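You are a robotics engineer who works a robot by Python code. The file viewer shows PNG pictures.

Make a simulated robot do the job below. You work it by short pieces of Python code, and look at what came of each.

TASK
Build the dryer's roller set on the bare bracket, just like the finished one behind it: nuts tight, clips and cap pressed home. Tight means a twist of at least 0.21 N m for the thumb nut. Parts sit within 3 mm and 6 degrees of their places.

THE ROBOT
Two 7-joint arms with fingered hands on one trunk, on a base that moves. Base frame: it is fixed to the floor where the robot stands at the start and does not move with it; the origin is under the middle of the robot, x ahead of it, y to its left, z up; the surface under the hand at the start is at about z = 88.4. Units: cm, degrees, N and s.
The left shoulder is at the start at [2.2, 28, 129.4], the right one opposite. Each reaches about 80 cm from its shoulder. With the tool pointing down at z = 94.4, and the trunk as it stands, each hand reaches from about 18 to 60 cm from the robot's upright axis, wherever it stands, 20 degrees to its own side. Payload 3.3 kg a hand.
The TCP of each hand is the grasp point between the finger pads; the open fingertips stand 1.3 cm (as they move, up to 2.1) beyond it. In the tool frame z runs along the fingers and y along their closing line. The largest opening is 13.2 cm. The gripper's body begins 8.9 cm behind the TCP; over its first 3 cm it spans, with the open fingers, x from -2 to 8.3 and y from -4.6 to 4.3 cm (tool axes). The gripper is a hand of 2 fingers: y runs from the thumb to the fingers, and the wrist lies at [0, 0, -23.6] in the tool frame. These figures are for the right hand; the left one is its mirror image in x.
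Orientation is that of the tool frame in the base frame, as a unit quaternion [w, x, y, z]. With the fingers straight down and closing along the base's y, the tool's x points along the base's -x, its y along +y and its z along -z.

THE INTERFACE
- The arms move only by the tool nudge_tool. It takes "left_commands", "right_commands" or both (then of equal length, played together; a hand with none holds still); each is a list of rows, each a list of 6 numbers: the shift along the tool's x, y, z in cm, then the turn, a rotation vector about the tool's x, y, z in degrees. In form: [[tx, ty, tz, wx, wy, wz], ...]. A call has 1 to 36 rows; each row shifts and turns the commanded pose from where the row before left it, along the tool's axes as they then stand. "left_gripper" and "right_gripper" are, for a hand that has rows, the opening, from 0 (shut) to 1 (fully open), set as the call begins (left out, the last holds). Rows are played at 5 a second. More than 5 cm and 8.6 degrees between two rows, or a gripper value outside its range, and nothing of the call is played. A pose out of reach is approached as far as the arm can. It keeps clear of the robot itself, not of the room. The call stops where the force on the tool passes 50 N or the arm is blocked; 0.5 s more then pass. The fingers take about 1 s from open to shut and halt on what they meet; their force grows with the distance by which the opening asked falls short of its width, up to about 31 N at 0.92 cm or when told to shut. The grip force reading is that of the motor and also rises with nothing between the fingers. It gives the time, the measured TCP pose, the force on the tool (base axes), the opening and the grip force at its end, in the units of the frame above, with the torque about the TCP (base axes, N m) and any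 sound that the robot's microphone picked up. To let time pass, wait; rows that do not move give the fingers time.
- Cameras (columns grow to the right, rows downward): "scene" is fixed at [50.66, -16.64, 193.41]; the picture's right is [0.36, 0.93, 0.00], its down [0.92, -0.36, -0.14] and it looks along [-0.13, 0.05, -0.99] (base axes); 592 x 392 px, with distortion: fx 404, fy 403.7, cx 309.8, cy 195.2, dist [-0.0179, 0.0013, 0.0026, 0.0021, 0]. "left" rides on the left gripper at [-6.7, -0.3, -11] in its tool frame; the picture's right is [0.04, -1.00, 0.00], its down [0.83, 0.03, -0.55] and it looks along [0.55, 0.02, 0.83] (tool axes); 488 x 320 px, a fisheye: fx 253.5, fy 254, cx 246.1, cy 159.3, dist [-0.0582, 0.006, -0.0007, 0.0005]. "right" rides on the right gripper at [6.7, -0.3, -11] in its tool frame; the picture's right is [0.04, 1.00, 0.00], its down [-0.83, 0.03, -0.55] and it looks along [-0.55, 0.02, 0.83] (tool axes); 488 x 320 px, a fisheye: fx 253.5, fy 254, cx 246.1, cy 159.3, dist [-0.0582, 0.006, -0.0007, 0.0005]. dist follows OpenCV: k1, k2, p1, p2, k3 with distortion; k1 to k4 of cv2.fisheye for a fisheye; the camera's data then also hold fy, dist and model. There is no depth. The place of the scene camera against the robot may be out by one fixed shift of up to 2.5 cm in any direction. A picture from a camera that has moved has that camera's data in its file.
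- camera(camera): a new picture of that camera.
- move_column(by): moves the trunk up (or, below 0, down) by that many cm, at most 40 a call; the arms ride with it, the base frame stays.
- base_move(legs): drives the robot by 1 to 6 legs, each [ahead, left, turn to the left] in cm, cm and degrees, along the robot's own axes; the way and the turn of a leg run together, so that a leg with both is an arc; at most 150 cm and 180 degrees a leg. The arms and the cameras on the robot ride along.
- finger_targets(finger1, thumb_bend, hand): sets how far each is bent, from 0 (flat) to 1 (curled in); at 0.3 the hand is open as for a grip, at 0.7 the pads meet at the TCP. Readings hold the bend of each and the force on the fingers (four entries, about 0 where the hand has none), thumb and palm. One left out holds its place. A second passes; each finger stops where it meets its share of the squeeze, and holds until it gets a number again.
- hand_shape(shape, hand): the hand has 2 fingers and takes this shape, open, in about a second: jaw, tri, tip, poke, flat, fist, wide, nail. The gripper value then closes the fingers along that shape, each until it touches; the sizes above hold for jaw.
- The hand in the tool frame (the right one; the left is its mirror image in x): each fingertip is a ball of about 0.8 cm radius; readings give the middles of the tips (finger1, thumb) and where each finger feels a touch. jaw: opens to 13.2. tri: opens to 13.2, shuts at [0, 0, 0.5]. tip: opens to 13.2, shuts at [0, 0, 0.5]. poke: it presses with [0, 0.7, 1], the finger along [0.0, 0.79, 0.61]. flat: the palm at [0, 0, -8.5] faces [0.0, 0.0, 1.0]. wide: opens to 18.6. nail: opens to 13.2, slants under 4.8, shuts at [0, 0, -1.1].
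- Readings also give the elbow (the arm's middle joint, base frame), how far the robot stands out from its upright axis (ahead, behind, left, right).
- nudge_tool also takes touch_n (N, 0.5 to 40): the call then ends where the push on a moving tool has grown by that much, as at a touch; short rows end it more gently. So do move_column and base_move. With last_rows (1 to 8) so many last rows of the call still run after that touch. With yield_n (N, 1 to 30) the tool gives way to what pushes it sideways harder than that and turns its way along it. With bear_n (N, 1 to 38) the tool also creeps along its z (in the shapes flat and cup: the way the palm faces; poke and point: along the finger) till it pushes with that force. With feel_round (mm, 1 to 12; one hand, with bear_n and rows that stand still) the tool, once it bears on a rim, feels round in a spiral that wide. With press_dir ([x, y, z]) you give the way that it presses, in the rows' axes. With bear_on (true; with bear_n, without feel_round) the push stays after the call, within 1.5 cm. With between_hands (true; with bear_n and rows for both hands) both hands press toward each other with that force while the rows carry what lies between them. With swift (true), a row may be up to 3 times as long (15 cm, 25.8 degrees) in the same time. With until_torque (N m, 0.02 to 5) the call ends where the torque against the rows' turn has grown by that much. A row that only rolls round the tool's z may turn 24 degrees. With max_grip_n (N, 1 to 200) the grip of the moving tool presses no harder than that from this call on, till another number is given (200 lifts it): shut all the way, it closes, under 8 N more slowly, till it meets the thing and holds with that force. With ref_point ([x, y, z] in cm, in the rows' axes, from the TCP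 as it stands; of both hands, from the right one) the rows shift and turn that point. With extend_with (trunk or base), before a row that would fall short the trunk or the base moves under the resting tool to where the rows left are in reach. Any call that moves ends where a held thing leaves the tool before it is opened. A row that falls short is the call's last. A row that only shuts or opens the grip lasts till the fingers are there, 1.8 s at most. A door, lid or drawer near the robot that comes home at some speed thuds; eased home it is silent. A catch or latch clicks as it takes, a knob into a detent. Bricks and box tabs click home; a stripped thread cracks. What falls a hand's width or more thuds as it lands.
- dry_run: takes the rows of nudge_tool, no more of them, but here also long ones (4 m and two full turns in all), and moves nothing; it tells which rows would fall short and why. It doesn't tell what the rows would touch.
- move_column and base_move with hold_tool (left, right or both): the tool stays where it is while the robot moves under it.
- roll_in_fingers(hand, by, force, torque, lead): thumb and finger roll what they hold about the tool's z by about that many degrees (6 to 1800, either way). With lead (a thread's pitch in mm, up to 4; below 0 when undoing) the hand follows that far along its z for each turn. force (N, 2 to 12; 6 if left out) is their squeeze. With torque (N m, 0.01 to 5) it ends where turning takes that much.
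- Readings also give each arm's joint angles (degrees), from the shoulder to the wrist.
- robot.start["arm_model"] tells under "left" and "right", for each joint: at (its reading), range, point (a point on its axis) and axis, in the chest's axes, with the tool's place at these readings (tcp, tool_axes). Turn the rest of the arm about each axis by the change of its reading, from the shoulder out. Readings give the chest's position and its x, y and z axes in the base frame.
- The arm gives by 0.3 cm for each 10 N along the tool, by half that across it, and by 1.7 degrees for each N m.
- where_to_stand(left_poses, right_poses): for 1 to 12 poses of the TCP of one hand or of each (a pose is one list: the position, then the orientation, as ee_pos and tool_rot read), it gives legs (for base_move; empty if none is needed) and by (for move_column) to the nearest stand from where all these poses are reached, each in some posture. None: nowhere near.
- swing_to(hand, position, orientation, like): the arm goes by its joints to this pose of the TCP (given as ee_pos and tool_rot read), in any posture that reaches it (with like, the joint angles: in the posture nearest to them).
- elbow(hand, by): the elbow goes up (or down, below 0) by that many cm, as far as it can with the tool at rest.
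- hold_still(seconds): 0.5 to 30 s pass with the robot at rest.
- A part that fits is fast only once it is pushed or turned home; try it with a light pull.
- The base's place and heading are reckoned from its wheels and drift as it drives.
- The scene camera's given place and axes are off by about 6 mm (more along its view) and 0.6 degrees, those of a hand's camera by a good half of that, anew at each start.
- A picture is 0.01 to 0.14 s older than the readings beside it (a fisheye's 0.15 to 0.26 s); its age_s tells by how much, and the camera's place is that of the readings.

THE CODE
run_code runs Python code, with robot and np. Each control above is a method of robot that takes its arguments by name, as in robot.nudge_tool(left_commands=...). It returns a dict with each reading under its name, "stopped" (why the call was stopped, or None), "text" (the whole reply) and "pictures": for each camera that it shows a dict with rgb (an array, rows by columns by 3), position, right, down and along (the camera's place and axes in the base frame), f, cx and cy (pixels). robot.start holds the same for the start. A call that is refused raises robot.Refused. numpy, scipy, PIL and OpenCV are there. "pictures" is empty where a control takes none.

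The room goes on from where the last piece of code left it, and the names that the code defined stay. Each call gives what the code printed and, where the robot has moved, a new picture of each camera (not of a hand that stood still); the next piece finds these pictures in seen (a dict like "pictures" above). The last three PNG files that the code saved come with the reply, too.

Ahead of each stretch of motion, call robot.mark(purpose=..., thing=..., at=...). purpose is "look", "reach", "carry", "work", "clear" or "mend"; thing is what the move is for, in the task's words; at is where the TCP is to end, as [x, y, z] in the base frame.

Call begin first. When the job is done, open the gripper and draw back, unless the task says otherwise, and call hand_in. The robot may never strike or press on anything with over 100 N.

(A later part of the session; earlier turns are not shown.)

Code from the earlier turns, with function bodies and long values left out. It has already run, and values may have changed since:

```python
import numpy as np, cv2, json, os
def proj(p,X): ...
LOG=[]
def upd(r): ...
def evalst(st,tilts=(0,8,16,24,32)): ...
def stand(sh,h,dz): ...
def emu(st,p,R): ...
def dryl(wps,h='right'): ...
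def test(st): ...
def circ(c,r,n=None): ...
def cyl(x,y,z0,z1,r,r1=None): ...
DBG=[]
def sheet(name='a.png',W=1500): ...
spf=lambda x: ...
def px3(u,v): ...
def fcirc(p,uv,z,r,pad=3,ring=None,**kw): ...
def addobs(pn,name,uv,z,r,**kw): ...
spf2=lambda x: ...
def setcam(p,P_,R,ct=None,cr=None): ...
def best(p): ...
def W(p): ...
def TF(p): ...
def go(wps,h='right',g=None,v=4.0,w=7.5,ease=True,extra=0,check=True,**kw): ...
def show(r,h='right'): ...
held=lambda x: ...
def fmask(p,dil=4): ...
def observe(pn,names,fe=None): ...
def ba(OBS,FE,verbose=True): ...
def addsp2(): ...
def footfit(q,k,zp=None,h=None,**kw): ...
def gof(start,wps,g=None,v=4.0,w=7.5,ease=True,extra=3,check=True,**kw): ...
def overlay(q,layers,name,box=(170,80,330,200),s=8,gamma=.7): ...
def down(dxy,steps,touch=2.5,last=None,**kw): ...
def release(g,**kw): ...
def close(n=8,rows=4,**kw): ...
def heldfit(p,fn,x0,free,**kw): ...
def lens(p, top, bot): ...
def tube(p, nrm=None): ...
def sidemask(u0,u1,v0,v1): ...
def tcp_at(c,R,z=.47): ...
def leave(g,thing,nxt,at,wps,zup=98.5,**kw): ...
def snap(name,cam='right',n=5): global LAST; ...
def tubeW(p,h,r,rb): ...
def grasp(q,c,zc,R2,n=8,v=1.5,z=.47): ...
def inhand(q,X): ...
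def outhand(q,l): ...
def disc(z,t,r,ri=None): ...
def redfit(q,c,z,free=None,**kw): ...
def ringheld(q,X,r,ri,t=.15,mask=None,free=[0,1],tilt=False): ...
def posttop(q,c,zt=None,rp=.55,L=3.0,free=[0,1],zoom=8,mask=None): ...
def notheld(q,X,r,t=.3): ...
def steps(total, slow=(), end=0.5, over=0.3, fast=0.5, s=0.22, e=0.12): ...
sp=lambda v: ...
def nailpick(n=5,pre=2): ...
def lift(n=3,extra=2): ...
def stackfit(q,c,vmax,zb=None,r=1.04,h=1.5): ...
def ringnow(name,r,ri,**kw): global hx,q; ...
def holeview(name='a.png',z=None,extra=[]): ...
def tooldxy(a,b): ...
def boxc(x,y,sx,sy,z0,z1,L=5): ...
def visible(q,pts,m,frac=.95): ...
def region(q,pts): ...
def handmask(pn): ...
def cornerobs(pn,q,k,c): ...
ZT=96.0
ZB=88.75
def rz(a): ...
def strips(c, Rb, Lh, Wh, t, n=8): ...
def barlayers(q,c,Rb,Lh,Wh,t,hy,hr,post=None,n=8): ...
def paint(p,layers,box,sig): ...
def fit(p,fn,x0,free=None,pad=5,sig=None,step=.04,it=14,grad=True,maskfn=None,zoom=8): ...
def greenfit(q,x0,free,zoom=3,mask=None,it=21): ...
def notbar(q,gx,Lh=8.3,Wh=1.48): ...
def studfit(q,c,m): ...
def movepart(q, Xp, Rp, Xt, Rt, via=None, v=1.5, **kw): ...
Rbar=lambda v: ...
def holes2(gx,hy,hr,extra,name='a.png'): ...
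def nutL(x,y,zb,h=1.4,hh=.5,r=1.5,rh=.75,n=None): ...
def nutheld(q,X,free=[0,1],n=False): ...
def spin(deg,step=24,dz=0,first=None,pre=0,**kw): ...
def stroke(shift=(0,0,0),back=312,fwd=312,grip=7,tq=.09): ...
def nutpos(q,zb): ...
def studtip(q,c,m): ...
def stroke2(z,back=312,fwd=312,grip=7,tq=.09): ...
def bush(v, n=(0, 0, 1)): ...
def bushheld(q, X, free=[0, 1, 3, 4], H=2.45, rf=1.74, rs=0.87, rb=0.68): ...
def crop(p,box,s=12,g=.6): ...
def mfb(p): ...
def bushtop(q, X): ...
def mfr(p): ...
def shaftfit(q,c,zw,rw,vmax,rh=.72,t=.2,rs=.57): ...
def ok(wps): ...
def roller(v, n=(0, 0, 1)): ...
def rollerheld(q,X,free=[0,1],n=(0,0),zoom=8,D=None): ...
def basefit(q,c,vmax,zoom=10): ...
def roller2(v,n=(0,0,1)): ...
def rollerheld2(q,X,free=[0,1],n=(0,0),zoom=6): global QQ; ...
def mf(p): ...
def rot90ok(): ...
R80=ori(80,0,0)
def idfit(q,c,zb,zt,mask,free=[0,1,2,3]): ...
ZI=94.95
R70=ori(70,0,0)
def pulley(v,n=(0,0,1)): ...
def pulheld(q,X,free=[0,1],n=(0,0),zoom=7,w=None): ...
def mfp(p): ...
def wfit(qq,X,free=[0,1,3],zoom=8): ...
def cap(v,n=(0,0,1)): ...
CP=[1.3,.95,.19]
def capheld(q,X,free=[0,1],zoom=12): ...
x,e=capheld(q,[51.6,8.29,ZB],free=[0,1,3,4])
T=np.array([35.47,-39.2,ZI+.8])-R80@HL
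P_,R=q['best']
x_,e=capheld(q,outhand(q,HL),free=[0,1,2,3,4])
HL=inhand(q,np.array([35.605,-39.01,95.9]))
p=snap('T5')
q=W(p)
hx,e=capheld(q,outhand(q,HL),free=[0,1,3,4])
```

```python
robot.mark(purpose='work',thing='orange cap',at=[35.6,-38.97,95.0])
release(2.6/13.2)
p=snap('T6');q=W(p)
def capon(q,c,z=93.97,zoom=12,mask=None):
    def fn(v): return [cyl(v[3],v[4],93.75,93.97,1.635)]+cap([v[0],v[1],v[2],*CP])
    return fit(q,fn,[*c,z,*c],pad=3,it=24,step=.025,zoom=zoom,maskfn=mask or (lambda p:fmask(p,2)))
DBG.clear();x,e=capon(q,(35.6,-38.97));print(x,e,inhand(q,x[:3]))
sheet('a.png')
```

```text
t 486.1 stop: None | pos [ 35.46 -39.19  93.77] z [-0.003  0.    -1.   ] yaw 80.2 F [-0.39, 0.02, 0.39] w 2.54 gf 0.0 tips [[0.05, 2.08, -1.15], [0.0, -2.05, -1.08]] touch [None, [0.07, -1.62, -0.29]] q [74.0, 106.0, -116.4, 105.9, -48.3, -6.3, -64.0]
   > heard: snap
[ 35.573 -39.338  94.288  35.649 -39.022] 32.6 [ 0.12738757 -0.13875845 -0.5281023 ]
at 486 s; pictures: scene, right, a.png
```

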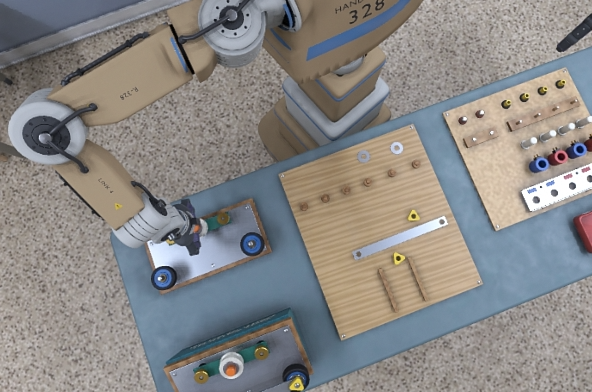

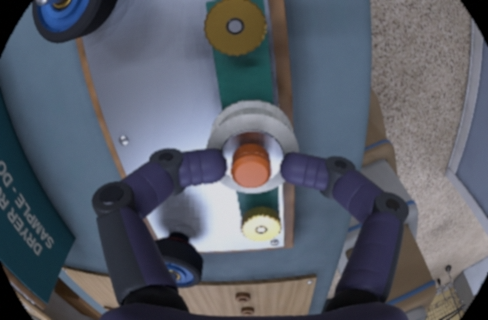

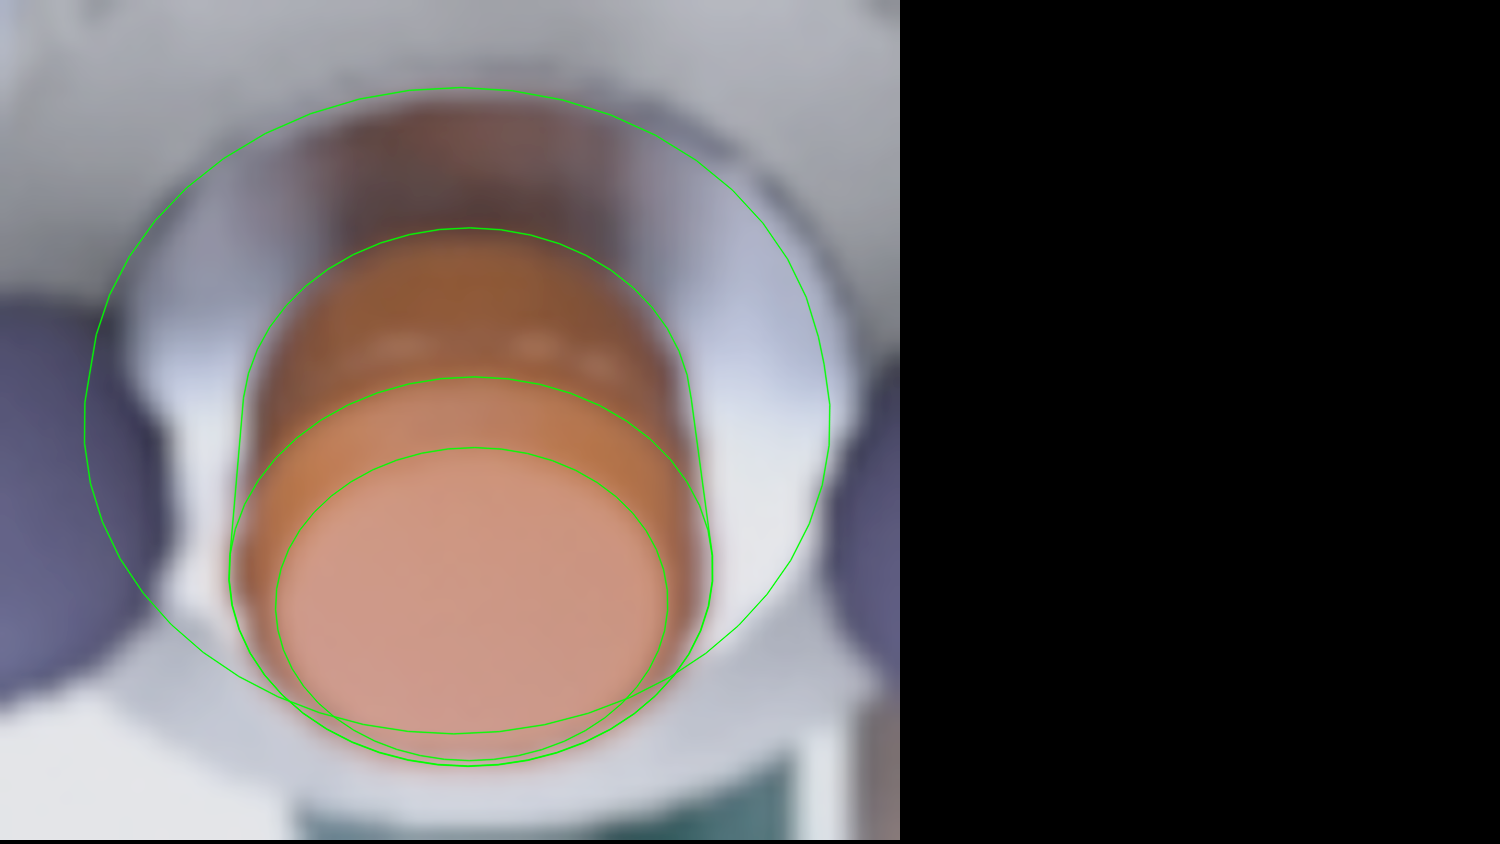

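```python
print([ (l.get('time'),[s for s in l['text'].split('\n') if 'heard' in s]) for l in LOG if 'heard' in l.get('text','')])
P_,R=q['best']
Ttop=np.array([35.54,-39.1,95.65])-R@np.array([0,-.08,0])
r=gof((P_,R),[(Ttop,R)],v=1.2,extra=0)
r=upd(robot.nudge_tool(right_commands=[[0]*6]*2,right_gripper=0,max_grip_n=20));show(r)
p=snap('T7');q=W(p);print(q['best'][0])
DBG.clear();DBG.append(overlay(q,cap([35.54,-39.1,93.97,*CP])+[circ((35.54,-39.1,93.97),1.635),circ((35.54,-39.1,93.75),2.51)],None,box=(200,85,305,190),s=10));sheet('a.png')
```

```text
[(486.1, ['heard: snap'])]
t 487.1 stop: None | pos [ 35.32 -38.96  95.46] z [-0.003  0.    -1.   ] yaw 80.2 F [0.0, 0.1, 0.8] w 2.49 gf 0.1 tips [[0.05, 2.08, -1.15], [0.12, -2.28, -1.1]] touch None q [73.9, 108.5, -111.6, 108.5, -53.1, -6.2, -63.5]
t 488.8 stop: None | pos [ 35.48 -39.13  95.55] z [-0.003  0.    -1.   ] yaw 80.2 F [-0.21, 0.05, 0.09] w 0.04 gf 19.9 tips [[0.09, 0.45, -1.16], [-0.02, -0.7, -1.22]] touch None q [73.9, 108.5, -111.4, 108.5, -53.3, -6.2, -63.4]
[ 35.46078159 -39.19137141  95.59820913]
at 489 s; pictures: scene, right, a.png
```

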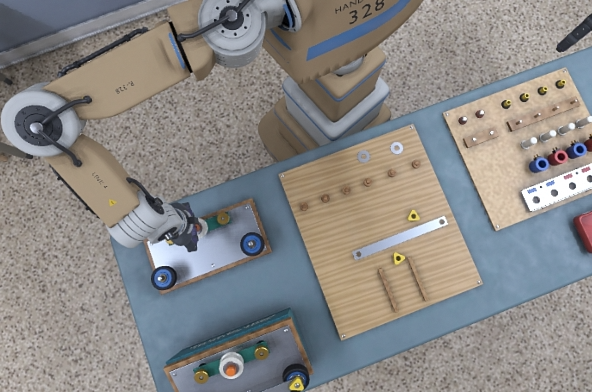

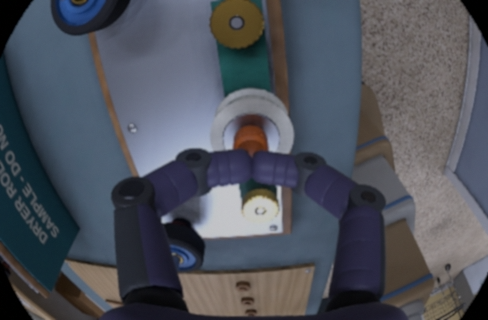

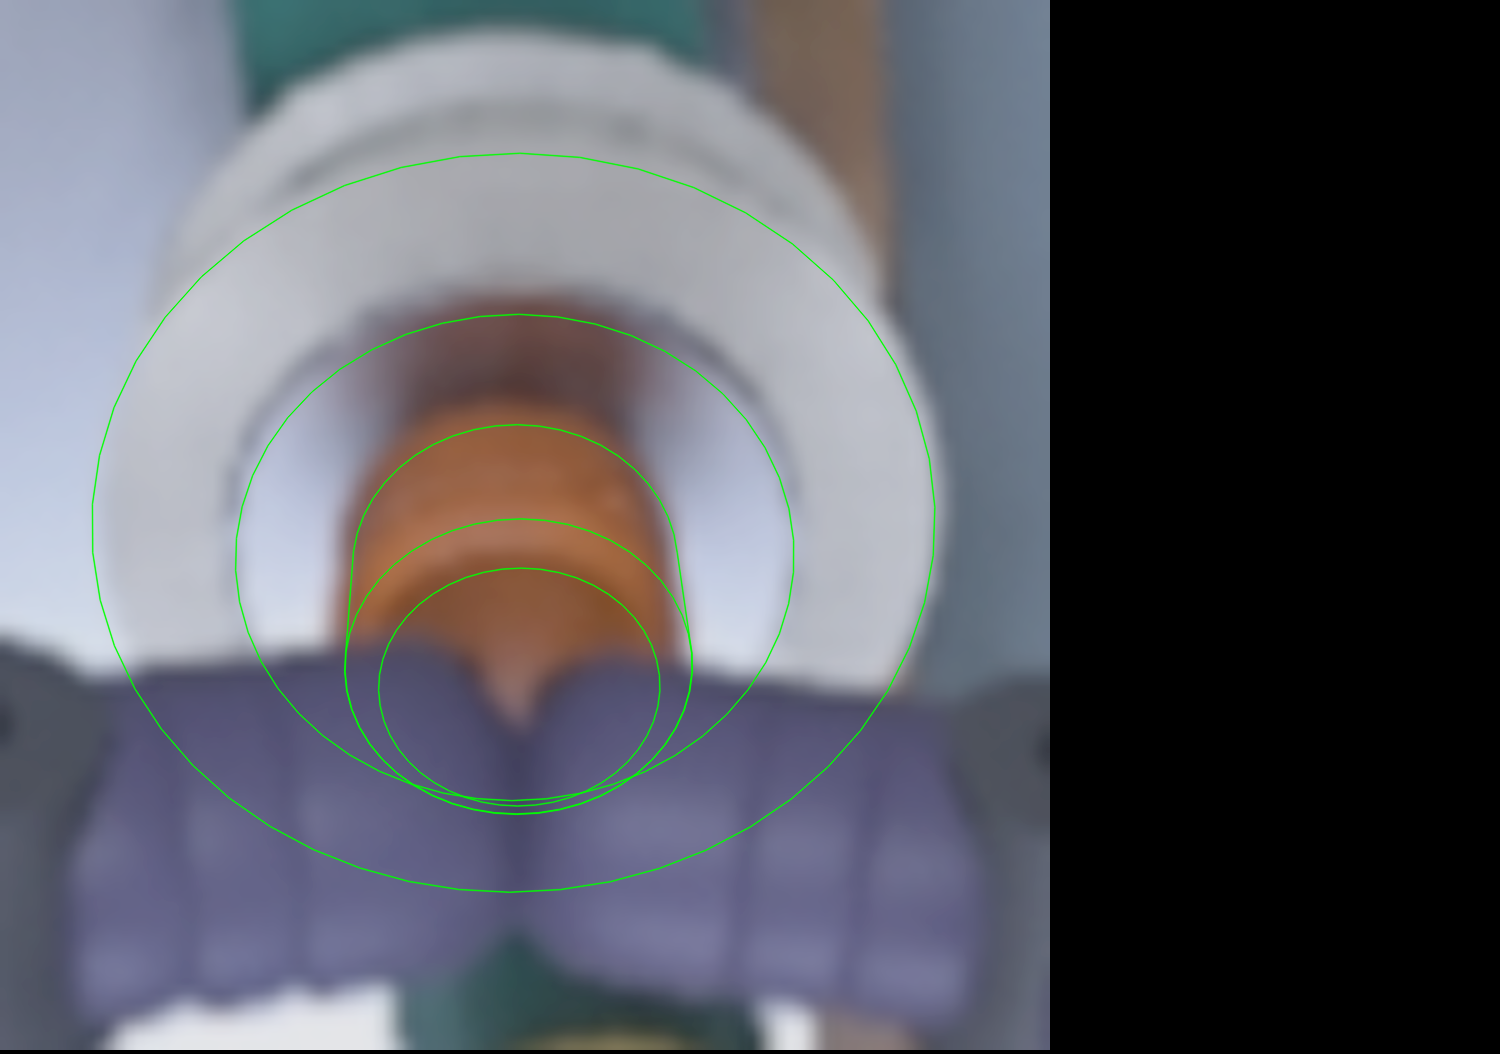

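```python
r=down((0,0),[.2,.15]+[.1]*14,touch=18)
print(r['right_force'],r['right_finger forces'])
p=snap('T8');q=W(p);print(q['best'][0])
DBG.clear();DBG.append(overlay(q,cap([35.58,-39.22,93.97,*CP])+[circ((35.58,-39.22,93.97),1.635),circ((35.58,-39.22,93.75),2.51)],None,box=(200,85,305,190),s=10));sheet('a.png')
```

```text
t 491.9 stop: stopped in row 13 (right hand): the force on the tool changed by as much as was asked; the commanded pose now lies on the row's line, as far along as the tool got | pos [ 35.48 -39.18  94.94] z [-0.003  0.    -1.   ] yaw 80.2 F [-0.9, -0.2, 4.8] w 0.04 gf 20.1 tips [[0.09, 0.45, -1.16], [0.03, -0.74, -1.28]] touch None q [73.2, 107.5, -112.7, 107.5, -51.3, -6.1, -63.7]
   > stopped in row 13 (right hand): the force on the tool changed by as much as was asked; the commanded pose now lies on the row's line, as far along as the tool got
[-0.9, -0.2, 4.8] [0.0, 0.0, 0.0, 0.0, 0.2, 0.0]
[ 35.42657845 -39.18541899  94.89651189]
at 492 s; pictures: scene, right, a.png
```

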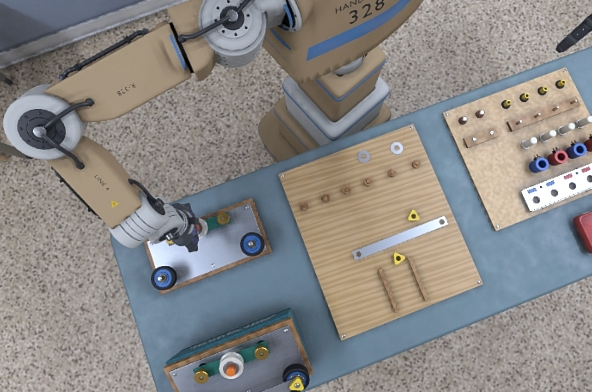

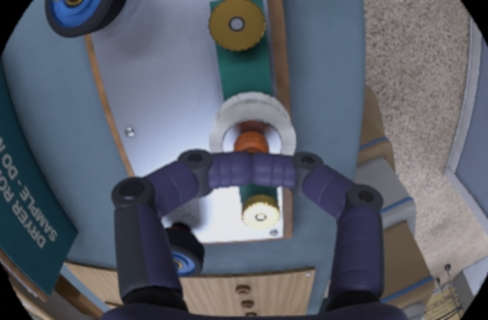

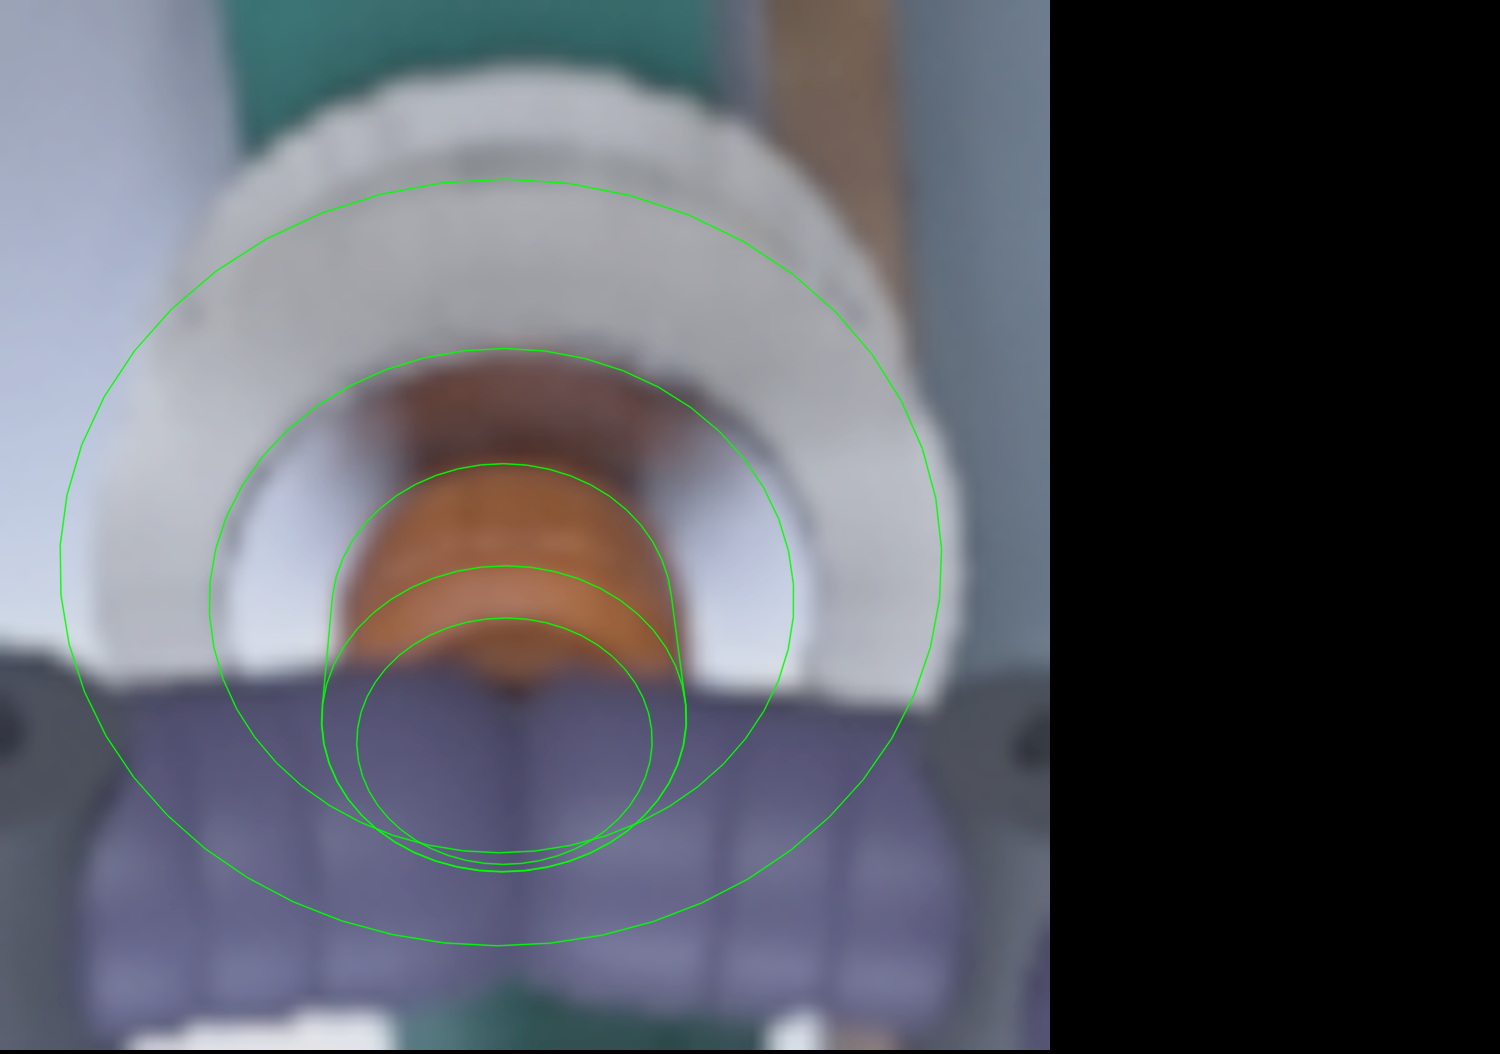

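```python
P_,R=q['best']
robot.mark(purpose='clear',thing='orange cap',at=[float(P_[0]),float(P_[1]),97.0])
r=gof((P_,R),[(np.r_[P_[:2],96.6],R)],extra=0)
robot.mark(purpose='reach',thing='second steel washer',at=[33.2,7.0,88.5])
r=go([([35,-20,96.6],R80),([33.2,7.0,90.3],R80)],g=4.2/13.2,extra=3)
p=snap('U1');q=W(p);print(q['best'][0])
def wflat(q,c,z=88.95,free=[0,1],mask=None):
    return fit(q,lambda v:[cyl(v[0],v[1],v[2]-.2,v[2],1.635),circ(v[:3],1.635),circ(v[:3],.68),lens(q,circ(v[:3],.68),circ((v[0],v[1],v[2]-.2),.68))],[*c,z],free=free,pad=3,it=21,zoom=10,maskfn=mask or (lambda p:fmask(p,1)))
DBG.clear();x,e=wflat(q,(33.2,7.0));print(x,e);x_,e=wflat(q,x[:2],free=[0,1,2]);print(x_,e);sheet('a.png')
```

```text
t 492.5 stop: None | pos [ 35.39 -39.25  96.52] z [-0.003  0.    -1.   ] yaw 80.2 F [0.6, 0.3, -0.8] w 0.04 gf 19.9 tips [[0.09, 0.45, -1.16], [0.03, -0.74, -1.28]] touch None q [72.8, 108.8, -110.2, 109.0, -53.5, -5.9, -63.3]
t 496.6 stop: None | pos [33.23  7.03 90.35] z [-0.003 -0.003 -1.   ] yaw 79.9 F [0.01, 0.13, -0.19] w 4.05 gf 0.1 tips [[-0.01, 2.86, -1.09], [0.03, -3.03, -1.11]] touch None q [69.9, 14.1, -110.8, 107.2, -71.0, -26.3, 32.4]
[33.25824292  7.0683577  90.37520914]
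[33.197  7.012 88.95 ] 11.5
[33.193  6.967 89.035] 11.1
at 497 s; pictures: scene, right, a.png
```

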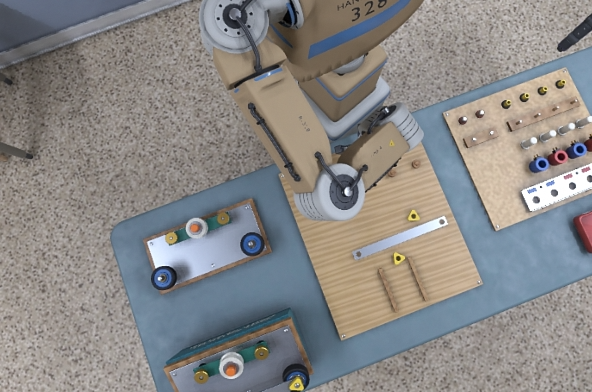

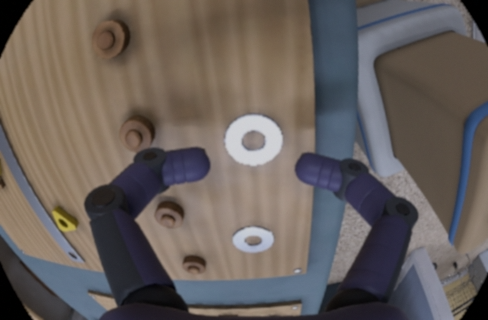

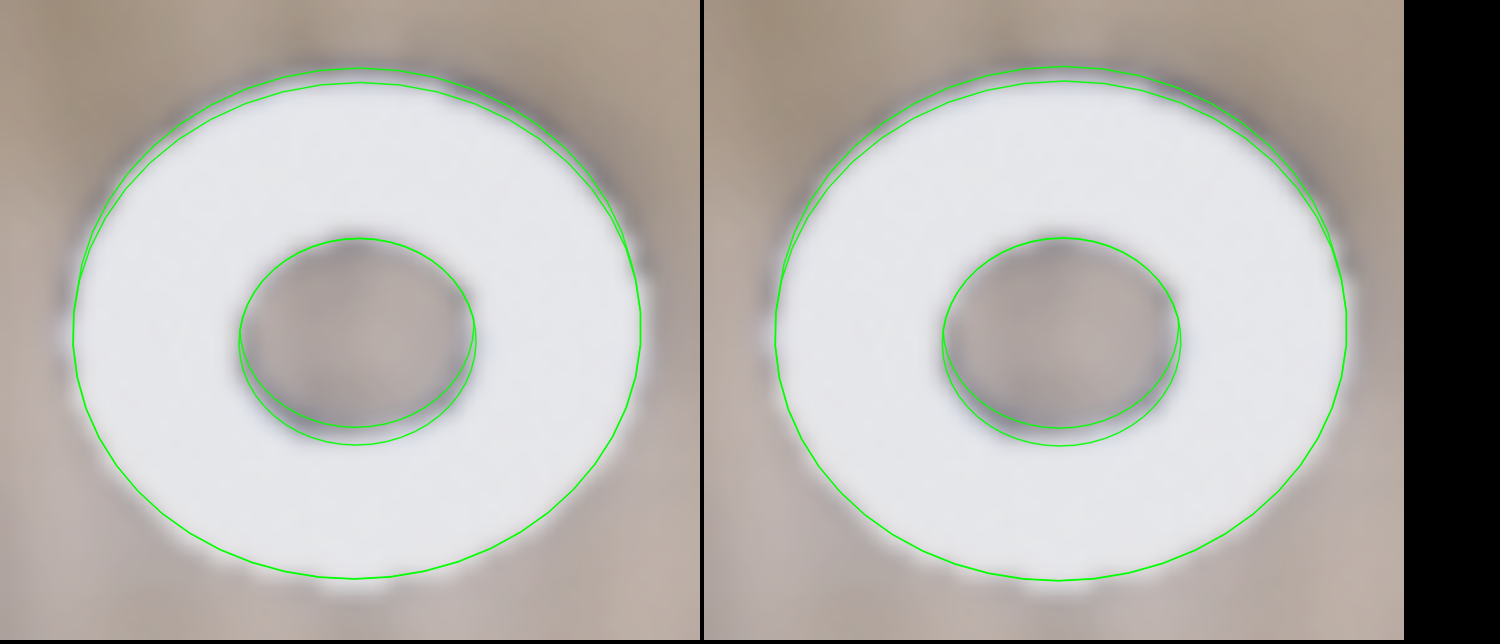

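```python
P_,R=q['best'];d=np.array([33.195,6.99])-P_[:2]+tooldxy(0,.06)
r=down(d,[.5,.5,.4,.2,.12,.12,.12,.12,.12],touch=2.5)
p=snap('U2');q=W(p);print(q['best'][0])
DBG.clear();x,e=wflat(q,(33.2,7.0),mask=sidemask(218,290,135,190));l=inhand(q,x);print(x,e,l)
assert abs(l[0])<.2 and abs(l[1])<.3 and q['best'][0][2]<88.7
r=nailpick(pre=1);r=lift(2,0)
p=snap('U3');q=W(p)
HL=np.array([0,-.1,-.42]);hx,e=ringheld(q,outhand(q,HL),1.635,.68,t=.2,tilt=True,free=[0,1,2]);print(hx,e,inhand(q,hx[:3]))
hx,e=ringheld(q,outhand(q,HL),1.635,.68,t=.2,tilt=True);print(hx,e,inhand(q,hx[:3]))
sheet('a.png')
```

```text
t 498.6 stop: stopped in row 8 (right hand): the force on the tool changed by as much as was asked; the commanded pose now lies on the row's line, as far along as the tool got | pos [33.19  7.02 88.58] z [-0.002 -0.004 -1.   ] yaw 79.9 F [-0.1, 0.8, -0.3] w 4.15 gf 0.1 tips [[-0.01, 2.86, -1.09], [-0.09, -2.94, -1.05]] touch None q [67.6, 14.1, -111.9, 104.2, -68.5, -27.8, 29.1]
   > stopped in row 8 (right hand): the force on the tool changed by as much as was asked; the commanded pose now lies on the row's line, as far along as the tool got
[33.1740127   7.02263557 88.52021925]
[33.194  7.085 88.95 ] 11.5 [-0.063173   -0.00851209 -0.43004305]
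t 499.1 stop: None | pos [33.17  6.93 88.58] z [-0.003 -0.003 -1.   ] yaw 79.7 F [0.3, 0.5, 1.5] w 4.18 gf 0.1 tips [[-0.01, 2.86, -1.09], [-0.01, -2.89, -1.09]] touch [[-0.21, 2.55, -0.29], [0.03, -2.92, -0.36]] q [67.5, 14.1, -111.9, 104.1, -68.4, -27.9, 29.0]
t 500.4 stop: None | pos [33.16  6.91 88.54] z [-0.003 -0.003 -1.   ] yaw 79.9 F [-0.94, 0.33, 2.83] w 2.46 gf 5.0 tips [[0.02, 1.67, -1.02], [0.06, -2.7, -1.24]] touch [[-0.21, 1.41, -0.45], [0.13, -2.32, -0.3]] q [67.4, 14.2, -112.0, 104.0, -68.2, -27.8, 28.8]
t 501.2 stop: None | pos [33.07  6.94 89.99] z [-0.002 -0.004 -1.   ] yaw 79.9 F [0.3, 0.3, 0.1] w 2.34 gf 5.4 tips [[-0.01, 1.86, -1.02], [0.05, -2.44, -1.15]] touch [[-0.41, 1.24, -0.35], [0.27, -1.93, -0.32]] q [69.2, 14.4, -110.9, 107.1, -70.8, -27.0, 31.9]
[33.404  6.978 90.414  0.001 -0.019] 14.7 [-0.12767495 -0.31390813 -0.40580181]
[33.403  6.969 90.429  0.002 -0.017] 14.8 [-0.11857349 -0.31449752 -0.42076229]
at 501 s; pictures: scene, right, a.png
```

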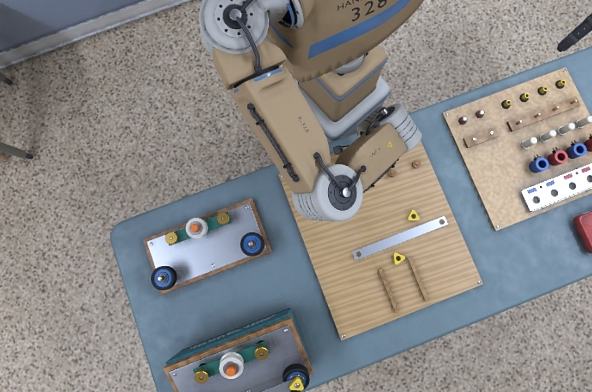

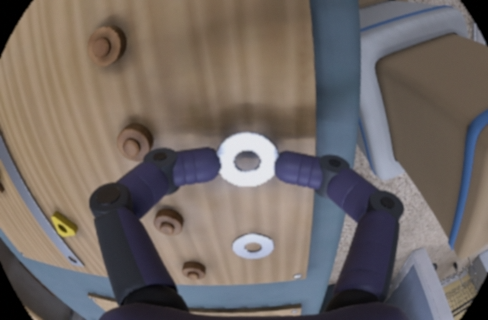

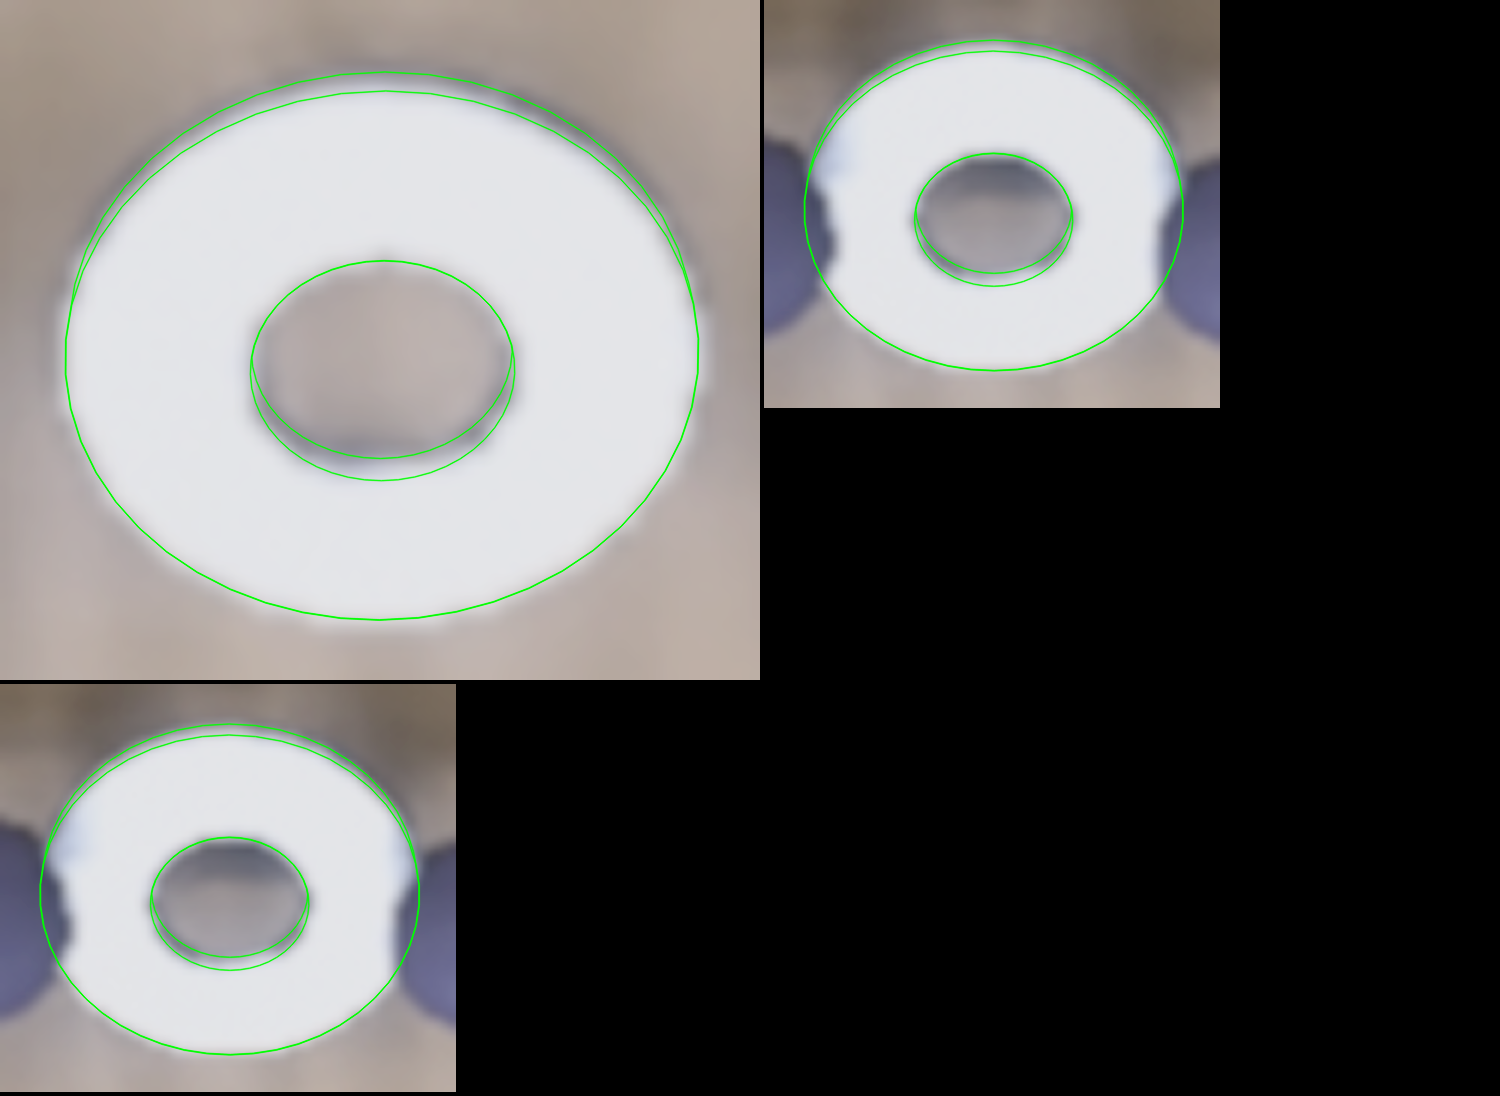

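```python
HL=np.array([-.13,-.3,-.40]);T=np.array([43.98,-50.7,ZT+.85])-R80@HL
robot.mark(purpose='carry',thing='second steel washer',at=[float(T[0]),float(T[1]),93.85])
P_,R=q['best']
r=gof((P_,R),[([34.5,-1,96],R80),([39,-22,98.0],R80),([T[0]-1.5,T[1]+7,98],R80),([T[0]-.4,T[1]+2.0,T[2]+.7],R80),(T,R80)])
p=snap('U4');q=W(p);print(q['best'][0],T)
DBG.clear();hx,e=ringheld(q,outhand(q,HL),1.635,.68,t=.2,tilt=True);print(hx,e,inhand(q,hx[:3]))
x_,e=ringheld(q,outhand(q,HL),1.635,.68,t=.2,tilt=True,free=[0,1,2]);print(x_,e,inhand(q,x_[:3]));DBG.pop()
DBG.append(holeview(None,z=ZT,extra=[circ((*hx[:2],93.95),2.19),circ((*hx[:2],93.95),1.4)]));sheet('a.png')
```

```text
t 506.3 stop: None | pos [ 43.78 -50.66  96.3 ] z [ 0.  0. -1.] yaw 80.3 F [0.08, -0.08, -0.14] w 2.31 gf 4.5 tips [[-0.01, 1.86, -1.02], [0.05, -2.44, -1.15]] touch [[0.0, 1.24, -0.27], [0.2, -1.91, -0.29]] q [74.0, 91.3, -112.2, 60.5, -55.5, 17.9, -85.6]
[ 43.78113387 -50.68591154  96.37154661] [ 43.66198341 -50.77593055  96.45      ]
[ 44.096 -50.626  96.772   0.019   0.047] 19.3 [-0.11148456 -0.3005273  -0.40043417]
[ 44.104 -50.571  96.683   0.012   0.045] 19.3 [-0.16710428 -0.29918742 -0.31146985]
at 506 s; pictures: scene, right, a.png
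```

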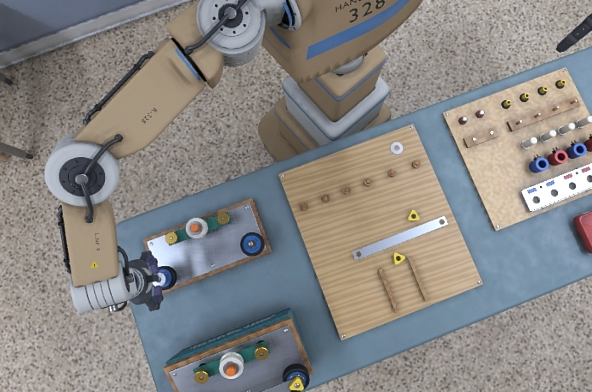

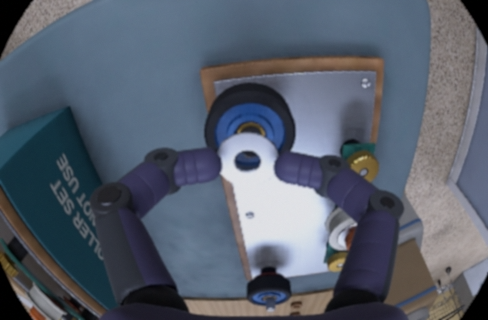

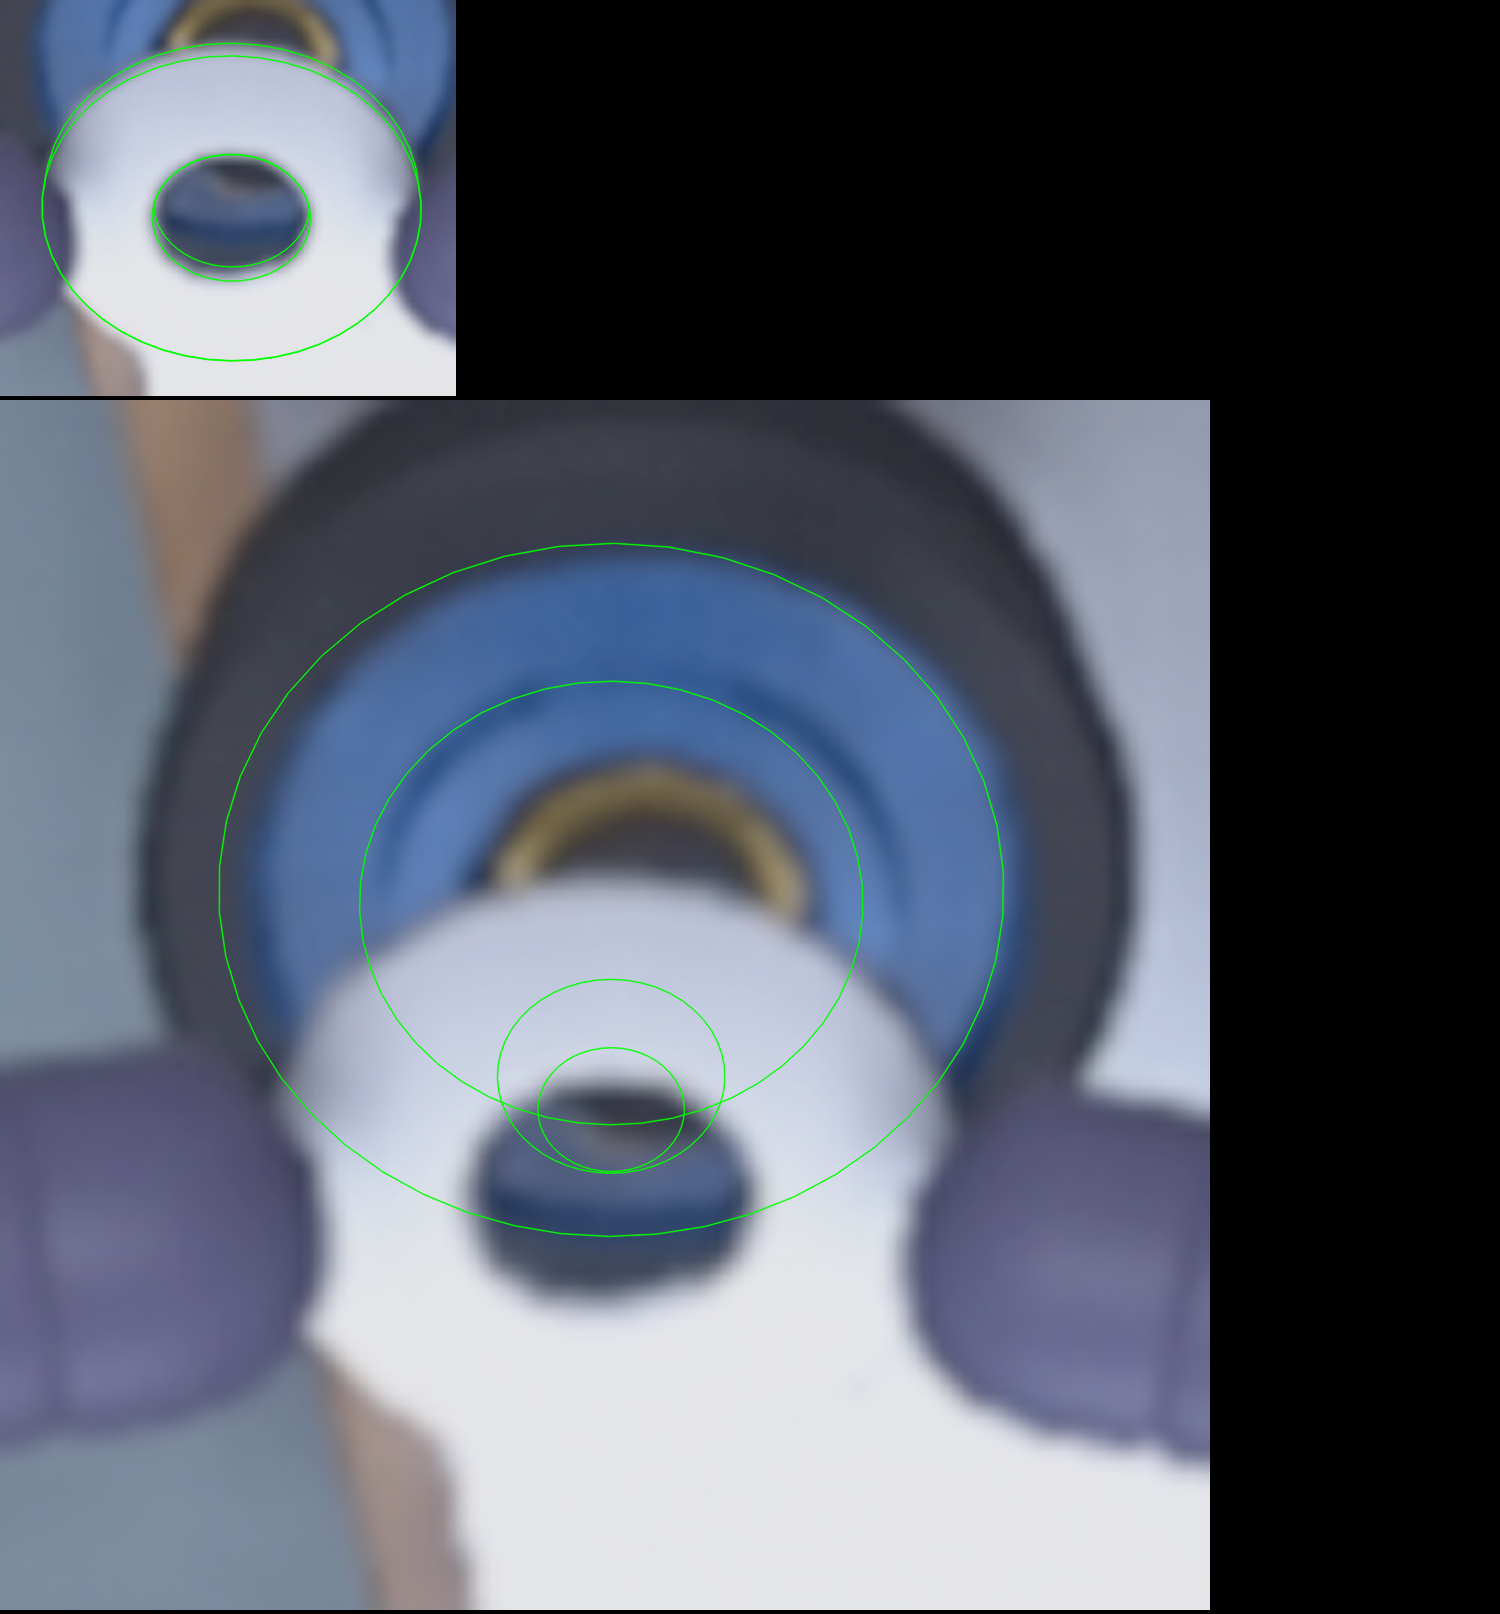

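```python
HL=inhand(q,hx[:3])
r=down(tooldxy(.09,.21),[.05,.15]+steps(2.35,slow=[(0,.9)],s=.15),touch=2.4)
p=snap('U5');q=W(p);print(q['best'][0])
DBG.clear();hx,e=ringheld(q,outhand(q,HL),1.635,.68,t=.2,tilt=True);print(hx,e,inhand(q,hx[:3]));DBG.append(crop(p,(190,100,305,215),7,1));sheet('a.png')
```

```text
t 509.2 stop: stopped in row 12 (right hand): the force on the tool changed by as much as was asked; the commanded pose now lies on the row's line, as far along as the tool got | pos [ 43.54 -50.77  94.35] z [ 0.  0. -1.] yaw 80.3 F [-0.5, 0.1, -0.6] w 2.31 gf 5.2 tips [[-0.01, 1.86, -1.02], [0.05, -2.44, -1.15]] touch [[0.02, 1.34, -0.34], [0.34, -1.88, -0.36]] q [69.7, 89.0, -115.4, 59.4, -48.1, 21.0, -81.8]
   > stopped in row 12 (right hand): the force on the tool changed by as much as was asked; the commanded pose now lies on the row's line, as far along as the tool got
[ 43.56857318 -50.8453044   94.2951631 ]
[ 43.899 -50.817  94.696   0.     -0.04 ] 53.9 [-0.08353373 -0.3210784  -0.40072935]
at 509 s; pictures: scene, right, a.png
```

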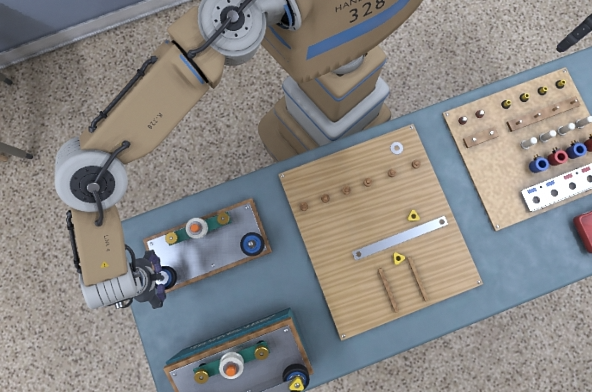

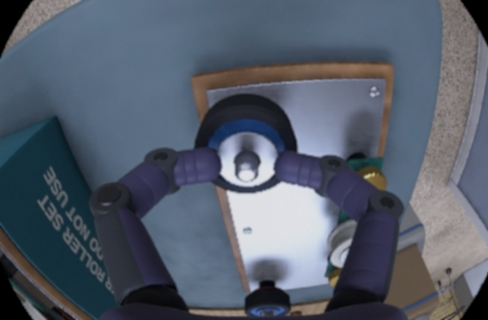

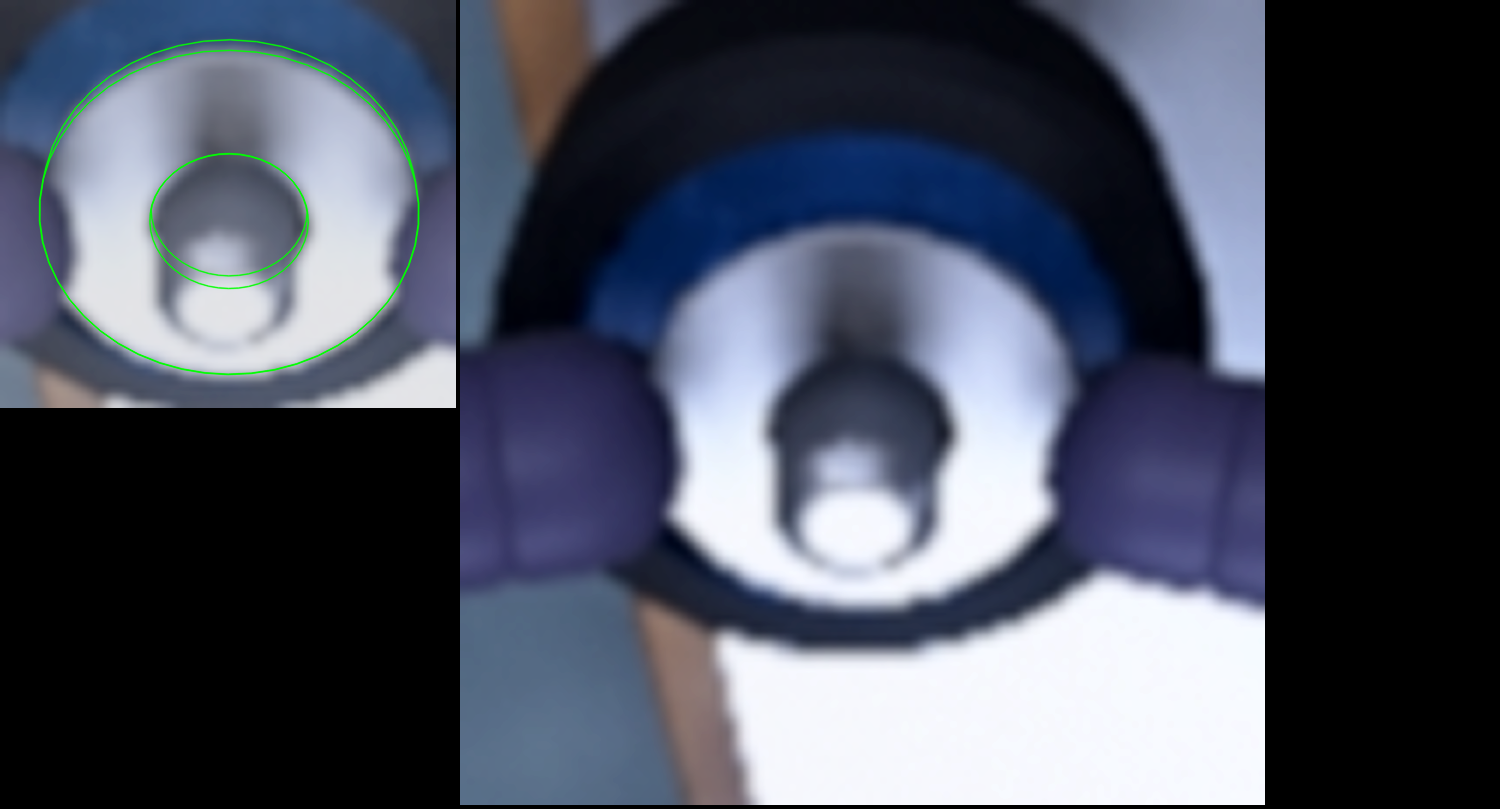

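```python
r=down(tooldxy(-.03,0),[.12]*6,touch=3.0)
p=snap('U6');q=W(p);print(q['best'][0])
DBG.clear();hx,e=ringheld(q,outhand(q,HL),1.635,.68,t=.2,tilt=True);print(hx,e,inhand(q,hx[:3]));DBG.append(crop(p,(190,100,305,215),7,1));sheet('a.png')
```

```text
t 510.8 stop: stopped in row 5 (right hand): the force on the tool changed by as much as was asked; the commanded pose now lies on the row's line, as far along as the tool got | pos [ 43.39 -50.82  94.01] z [ 0.  0. -1.] yaw 80.3 F [0.2, -1.0, 0.6] w 2.32 gf 4.1 tips [[-0.01, 1.86, -1.02], [0.05, -2.44, -1.15]] touch [[-0.08, 1.31, -0.31], [0.26, -1.91, -0.29]] q [68.7, 88.5, -115.9, 59.1, -46.7, 21.6, -81.0]
   > stopped in row 5 (right hand): the force on the tool changed by as much as was asked; the commanded pose now lies on the row's line, as far along as the tool got
[ 43.42053518 -50.78962336  93.98692241]
[ 43.75  -50.759  94.387   0.001  -0.037] 63.8 [-0.08517929 -0.31928828 -0.40043278]
at 511 s; pictures: scene, right, a.png
```

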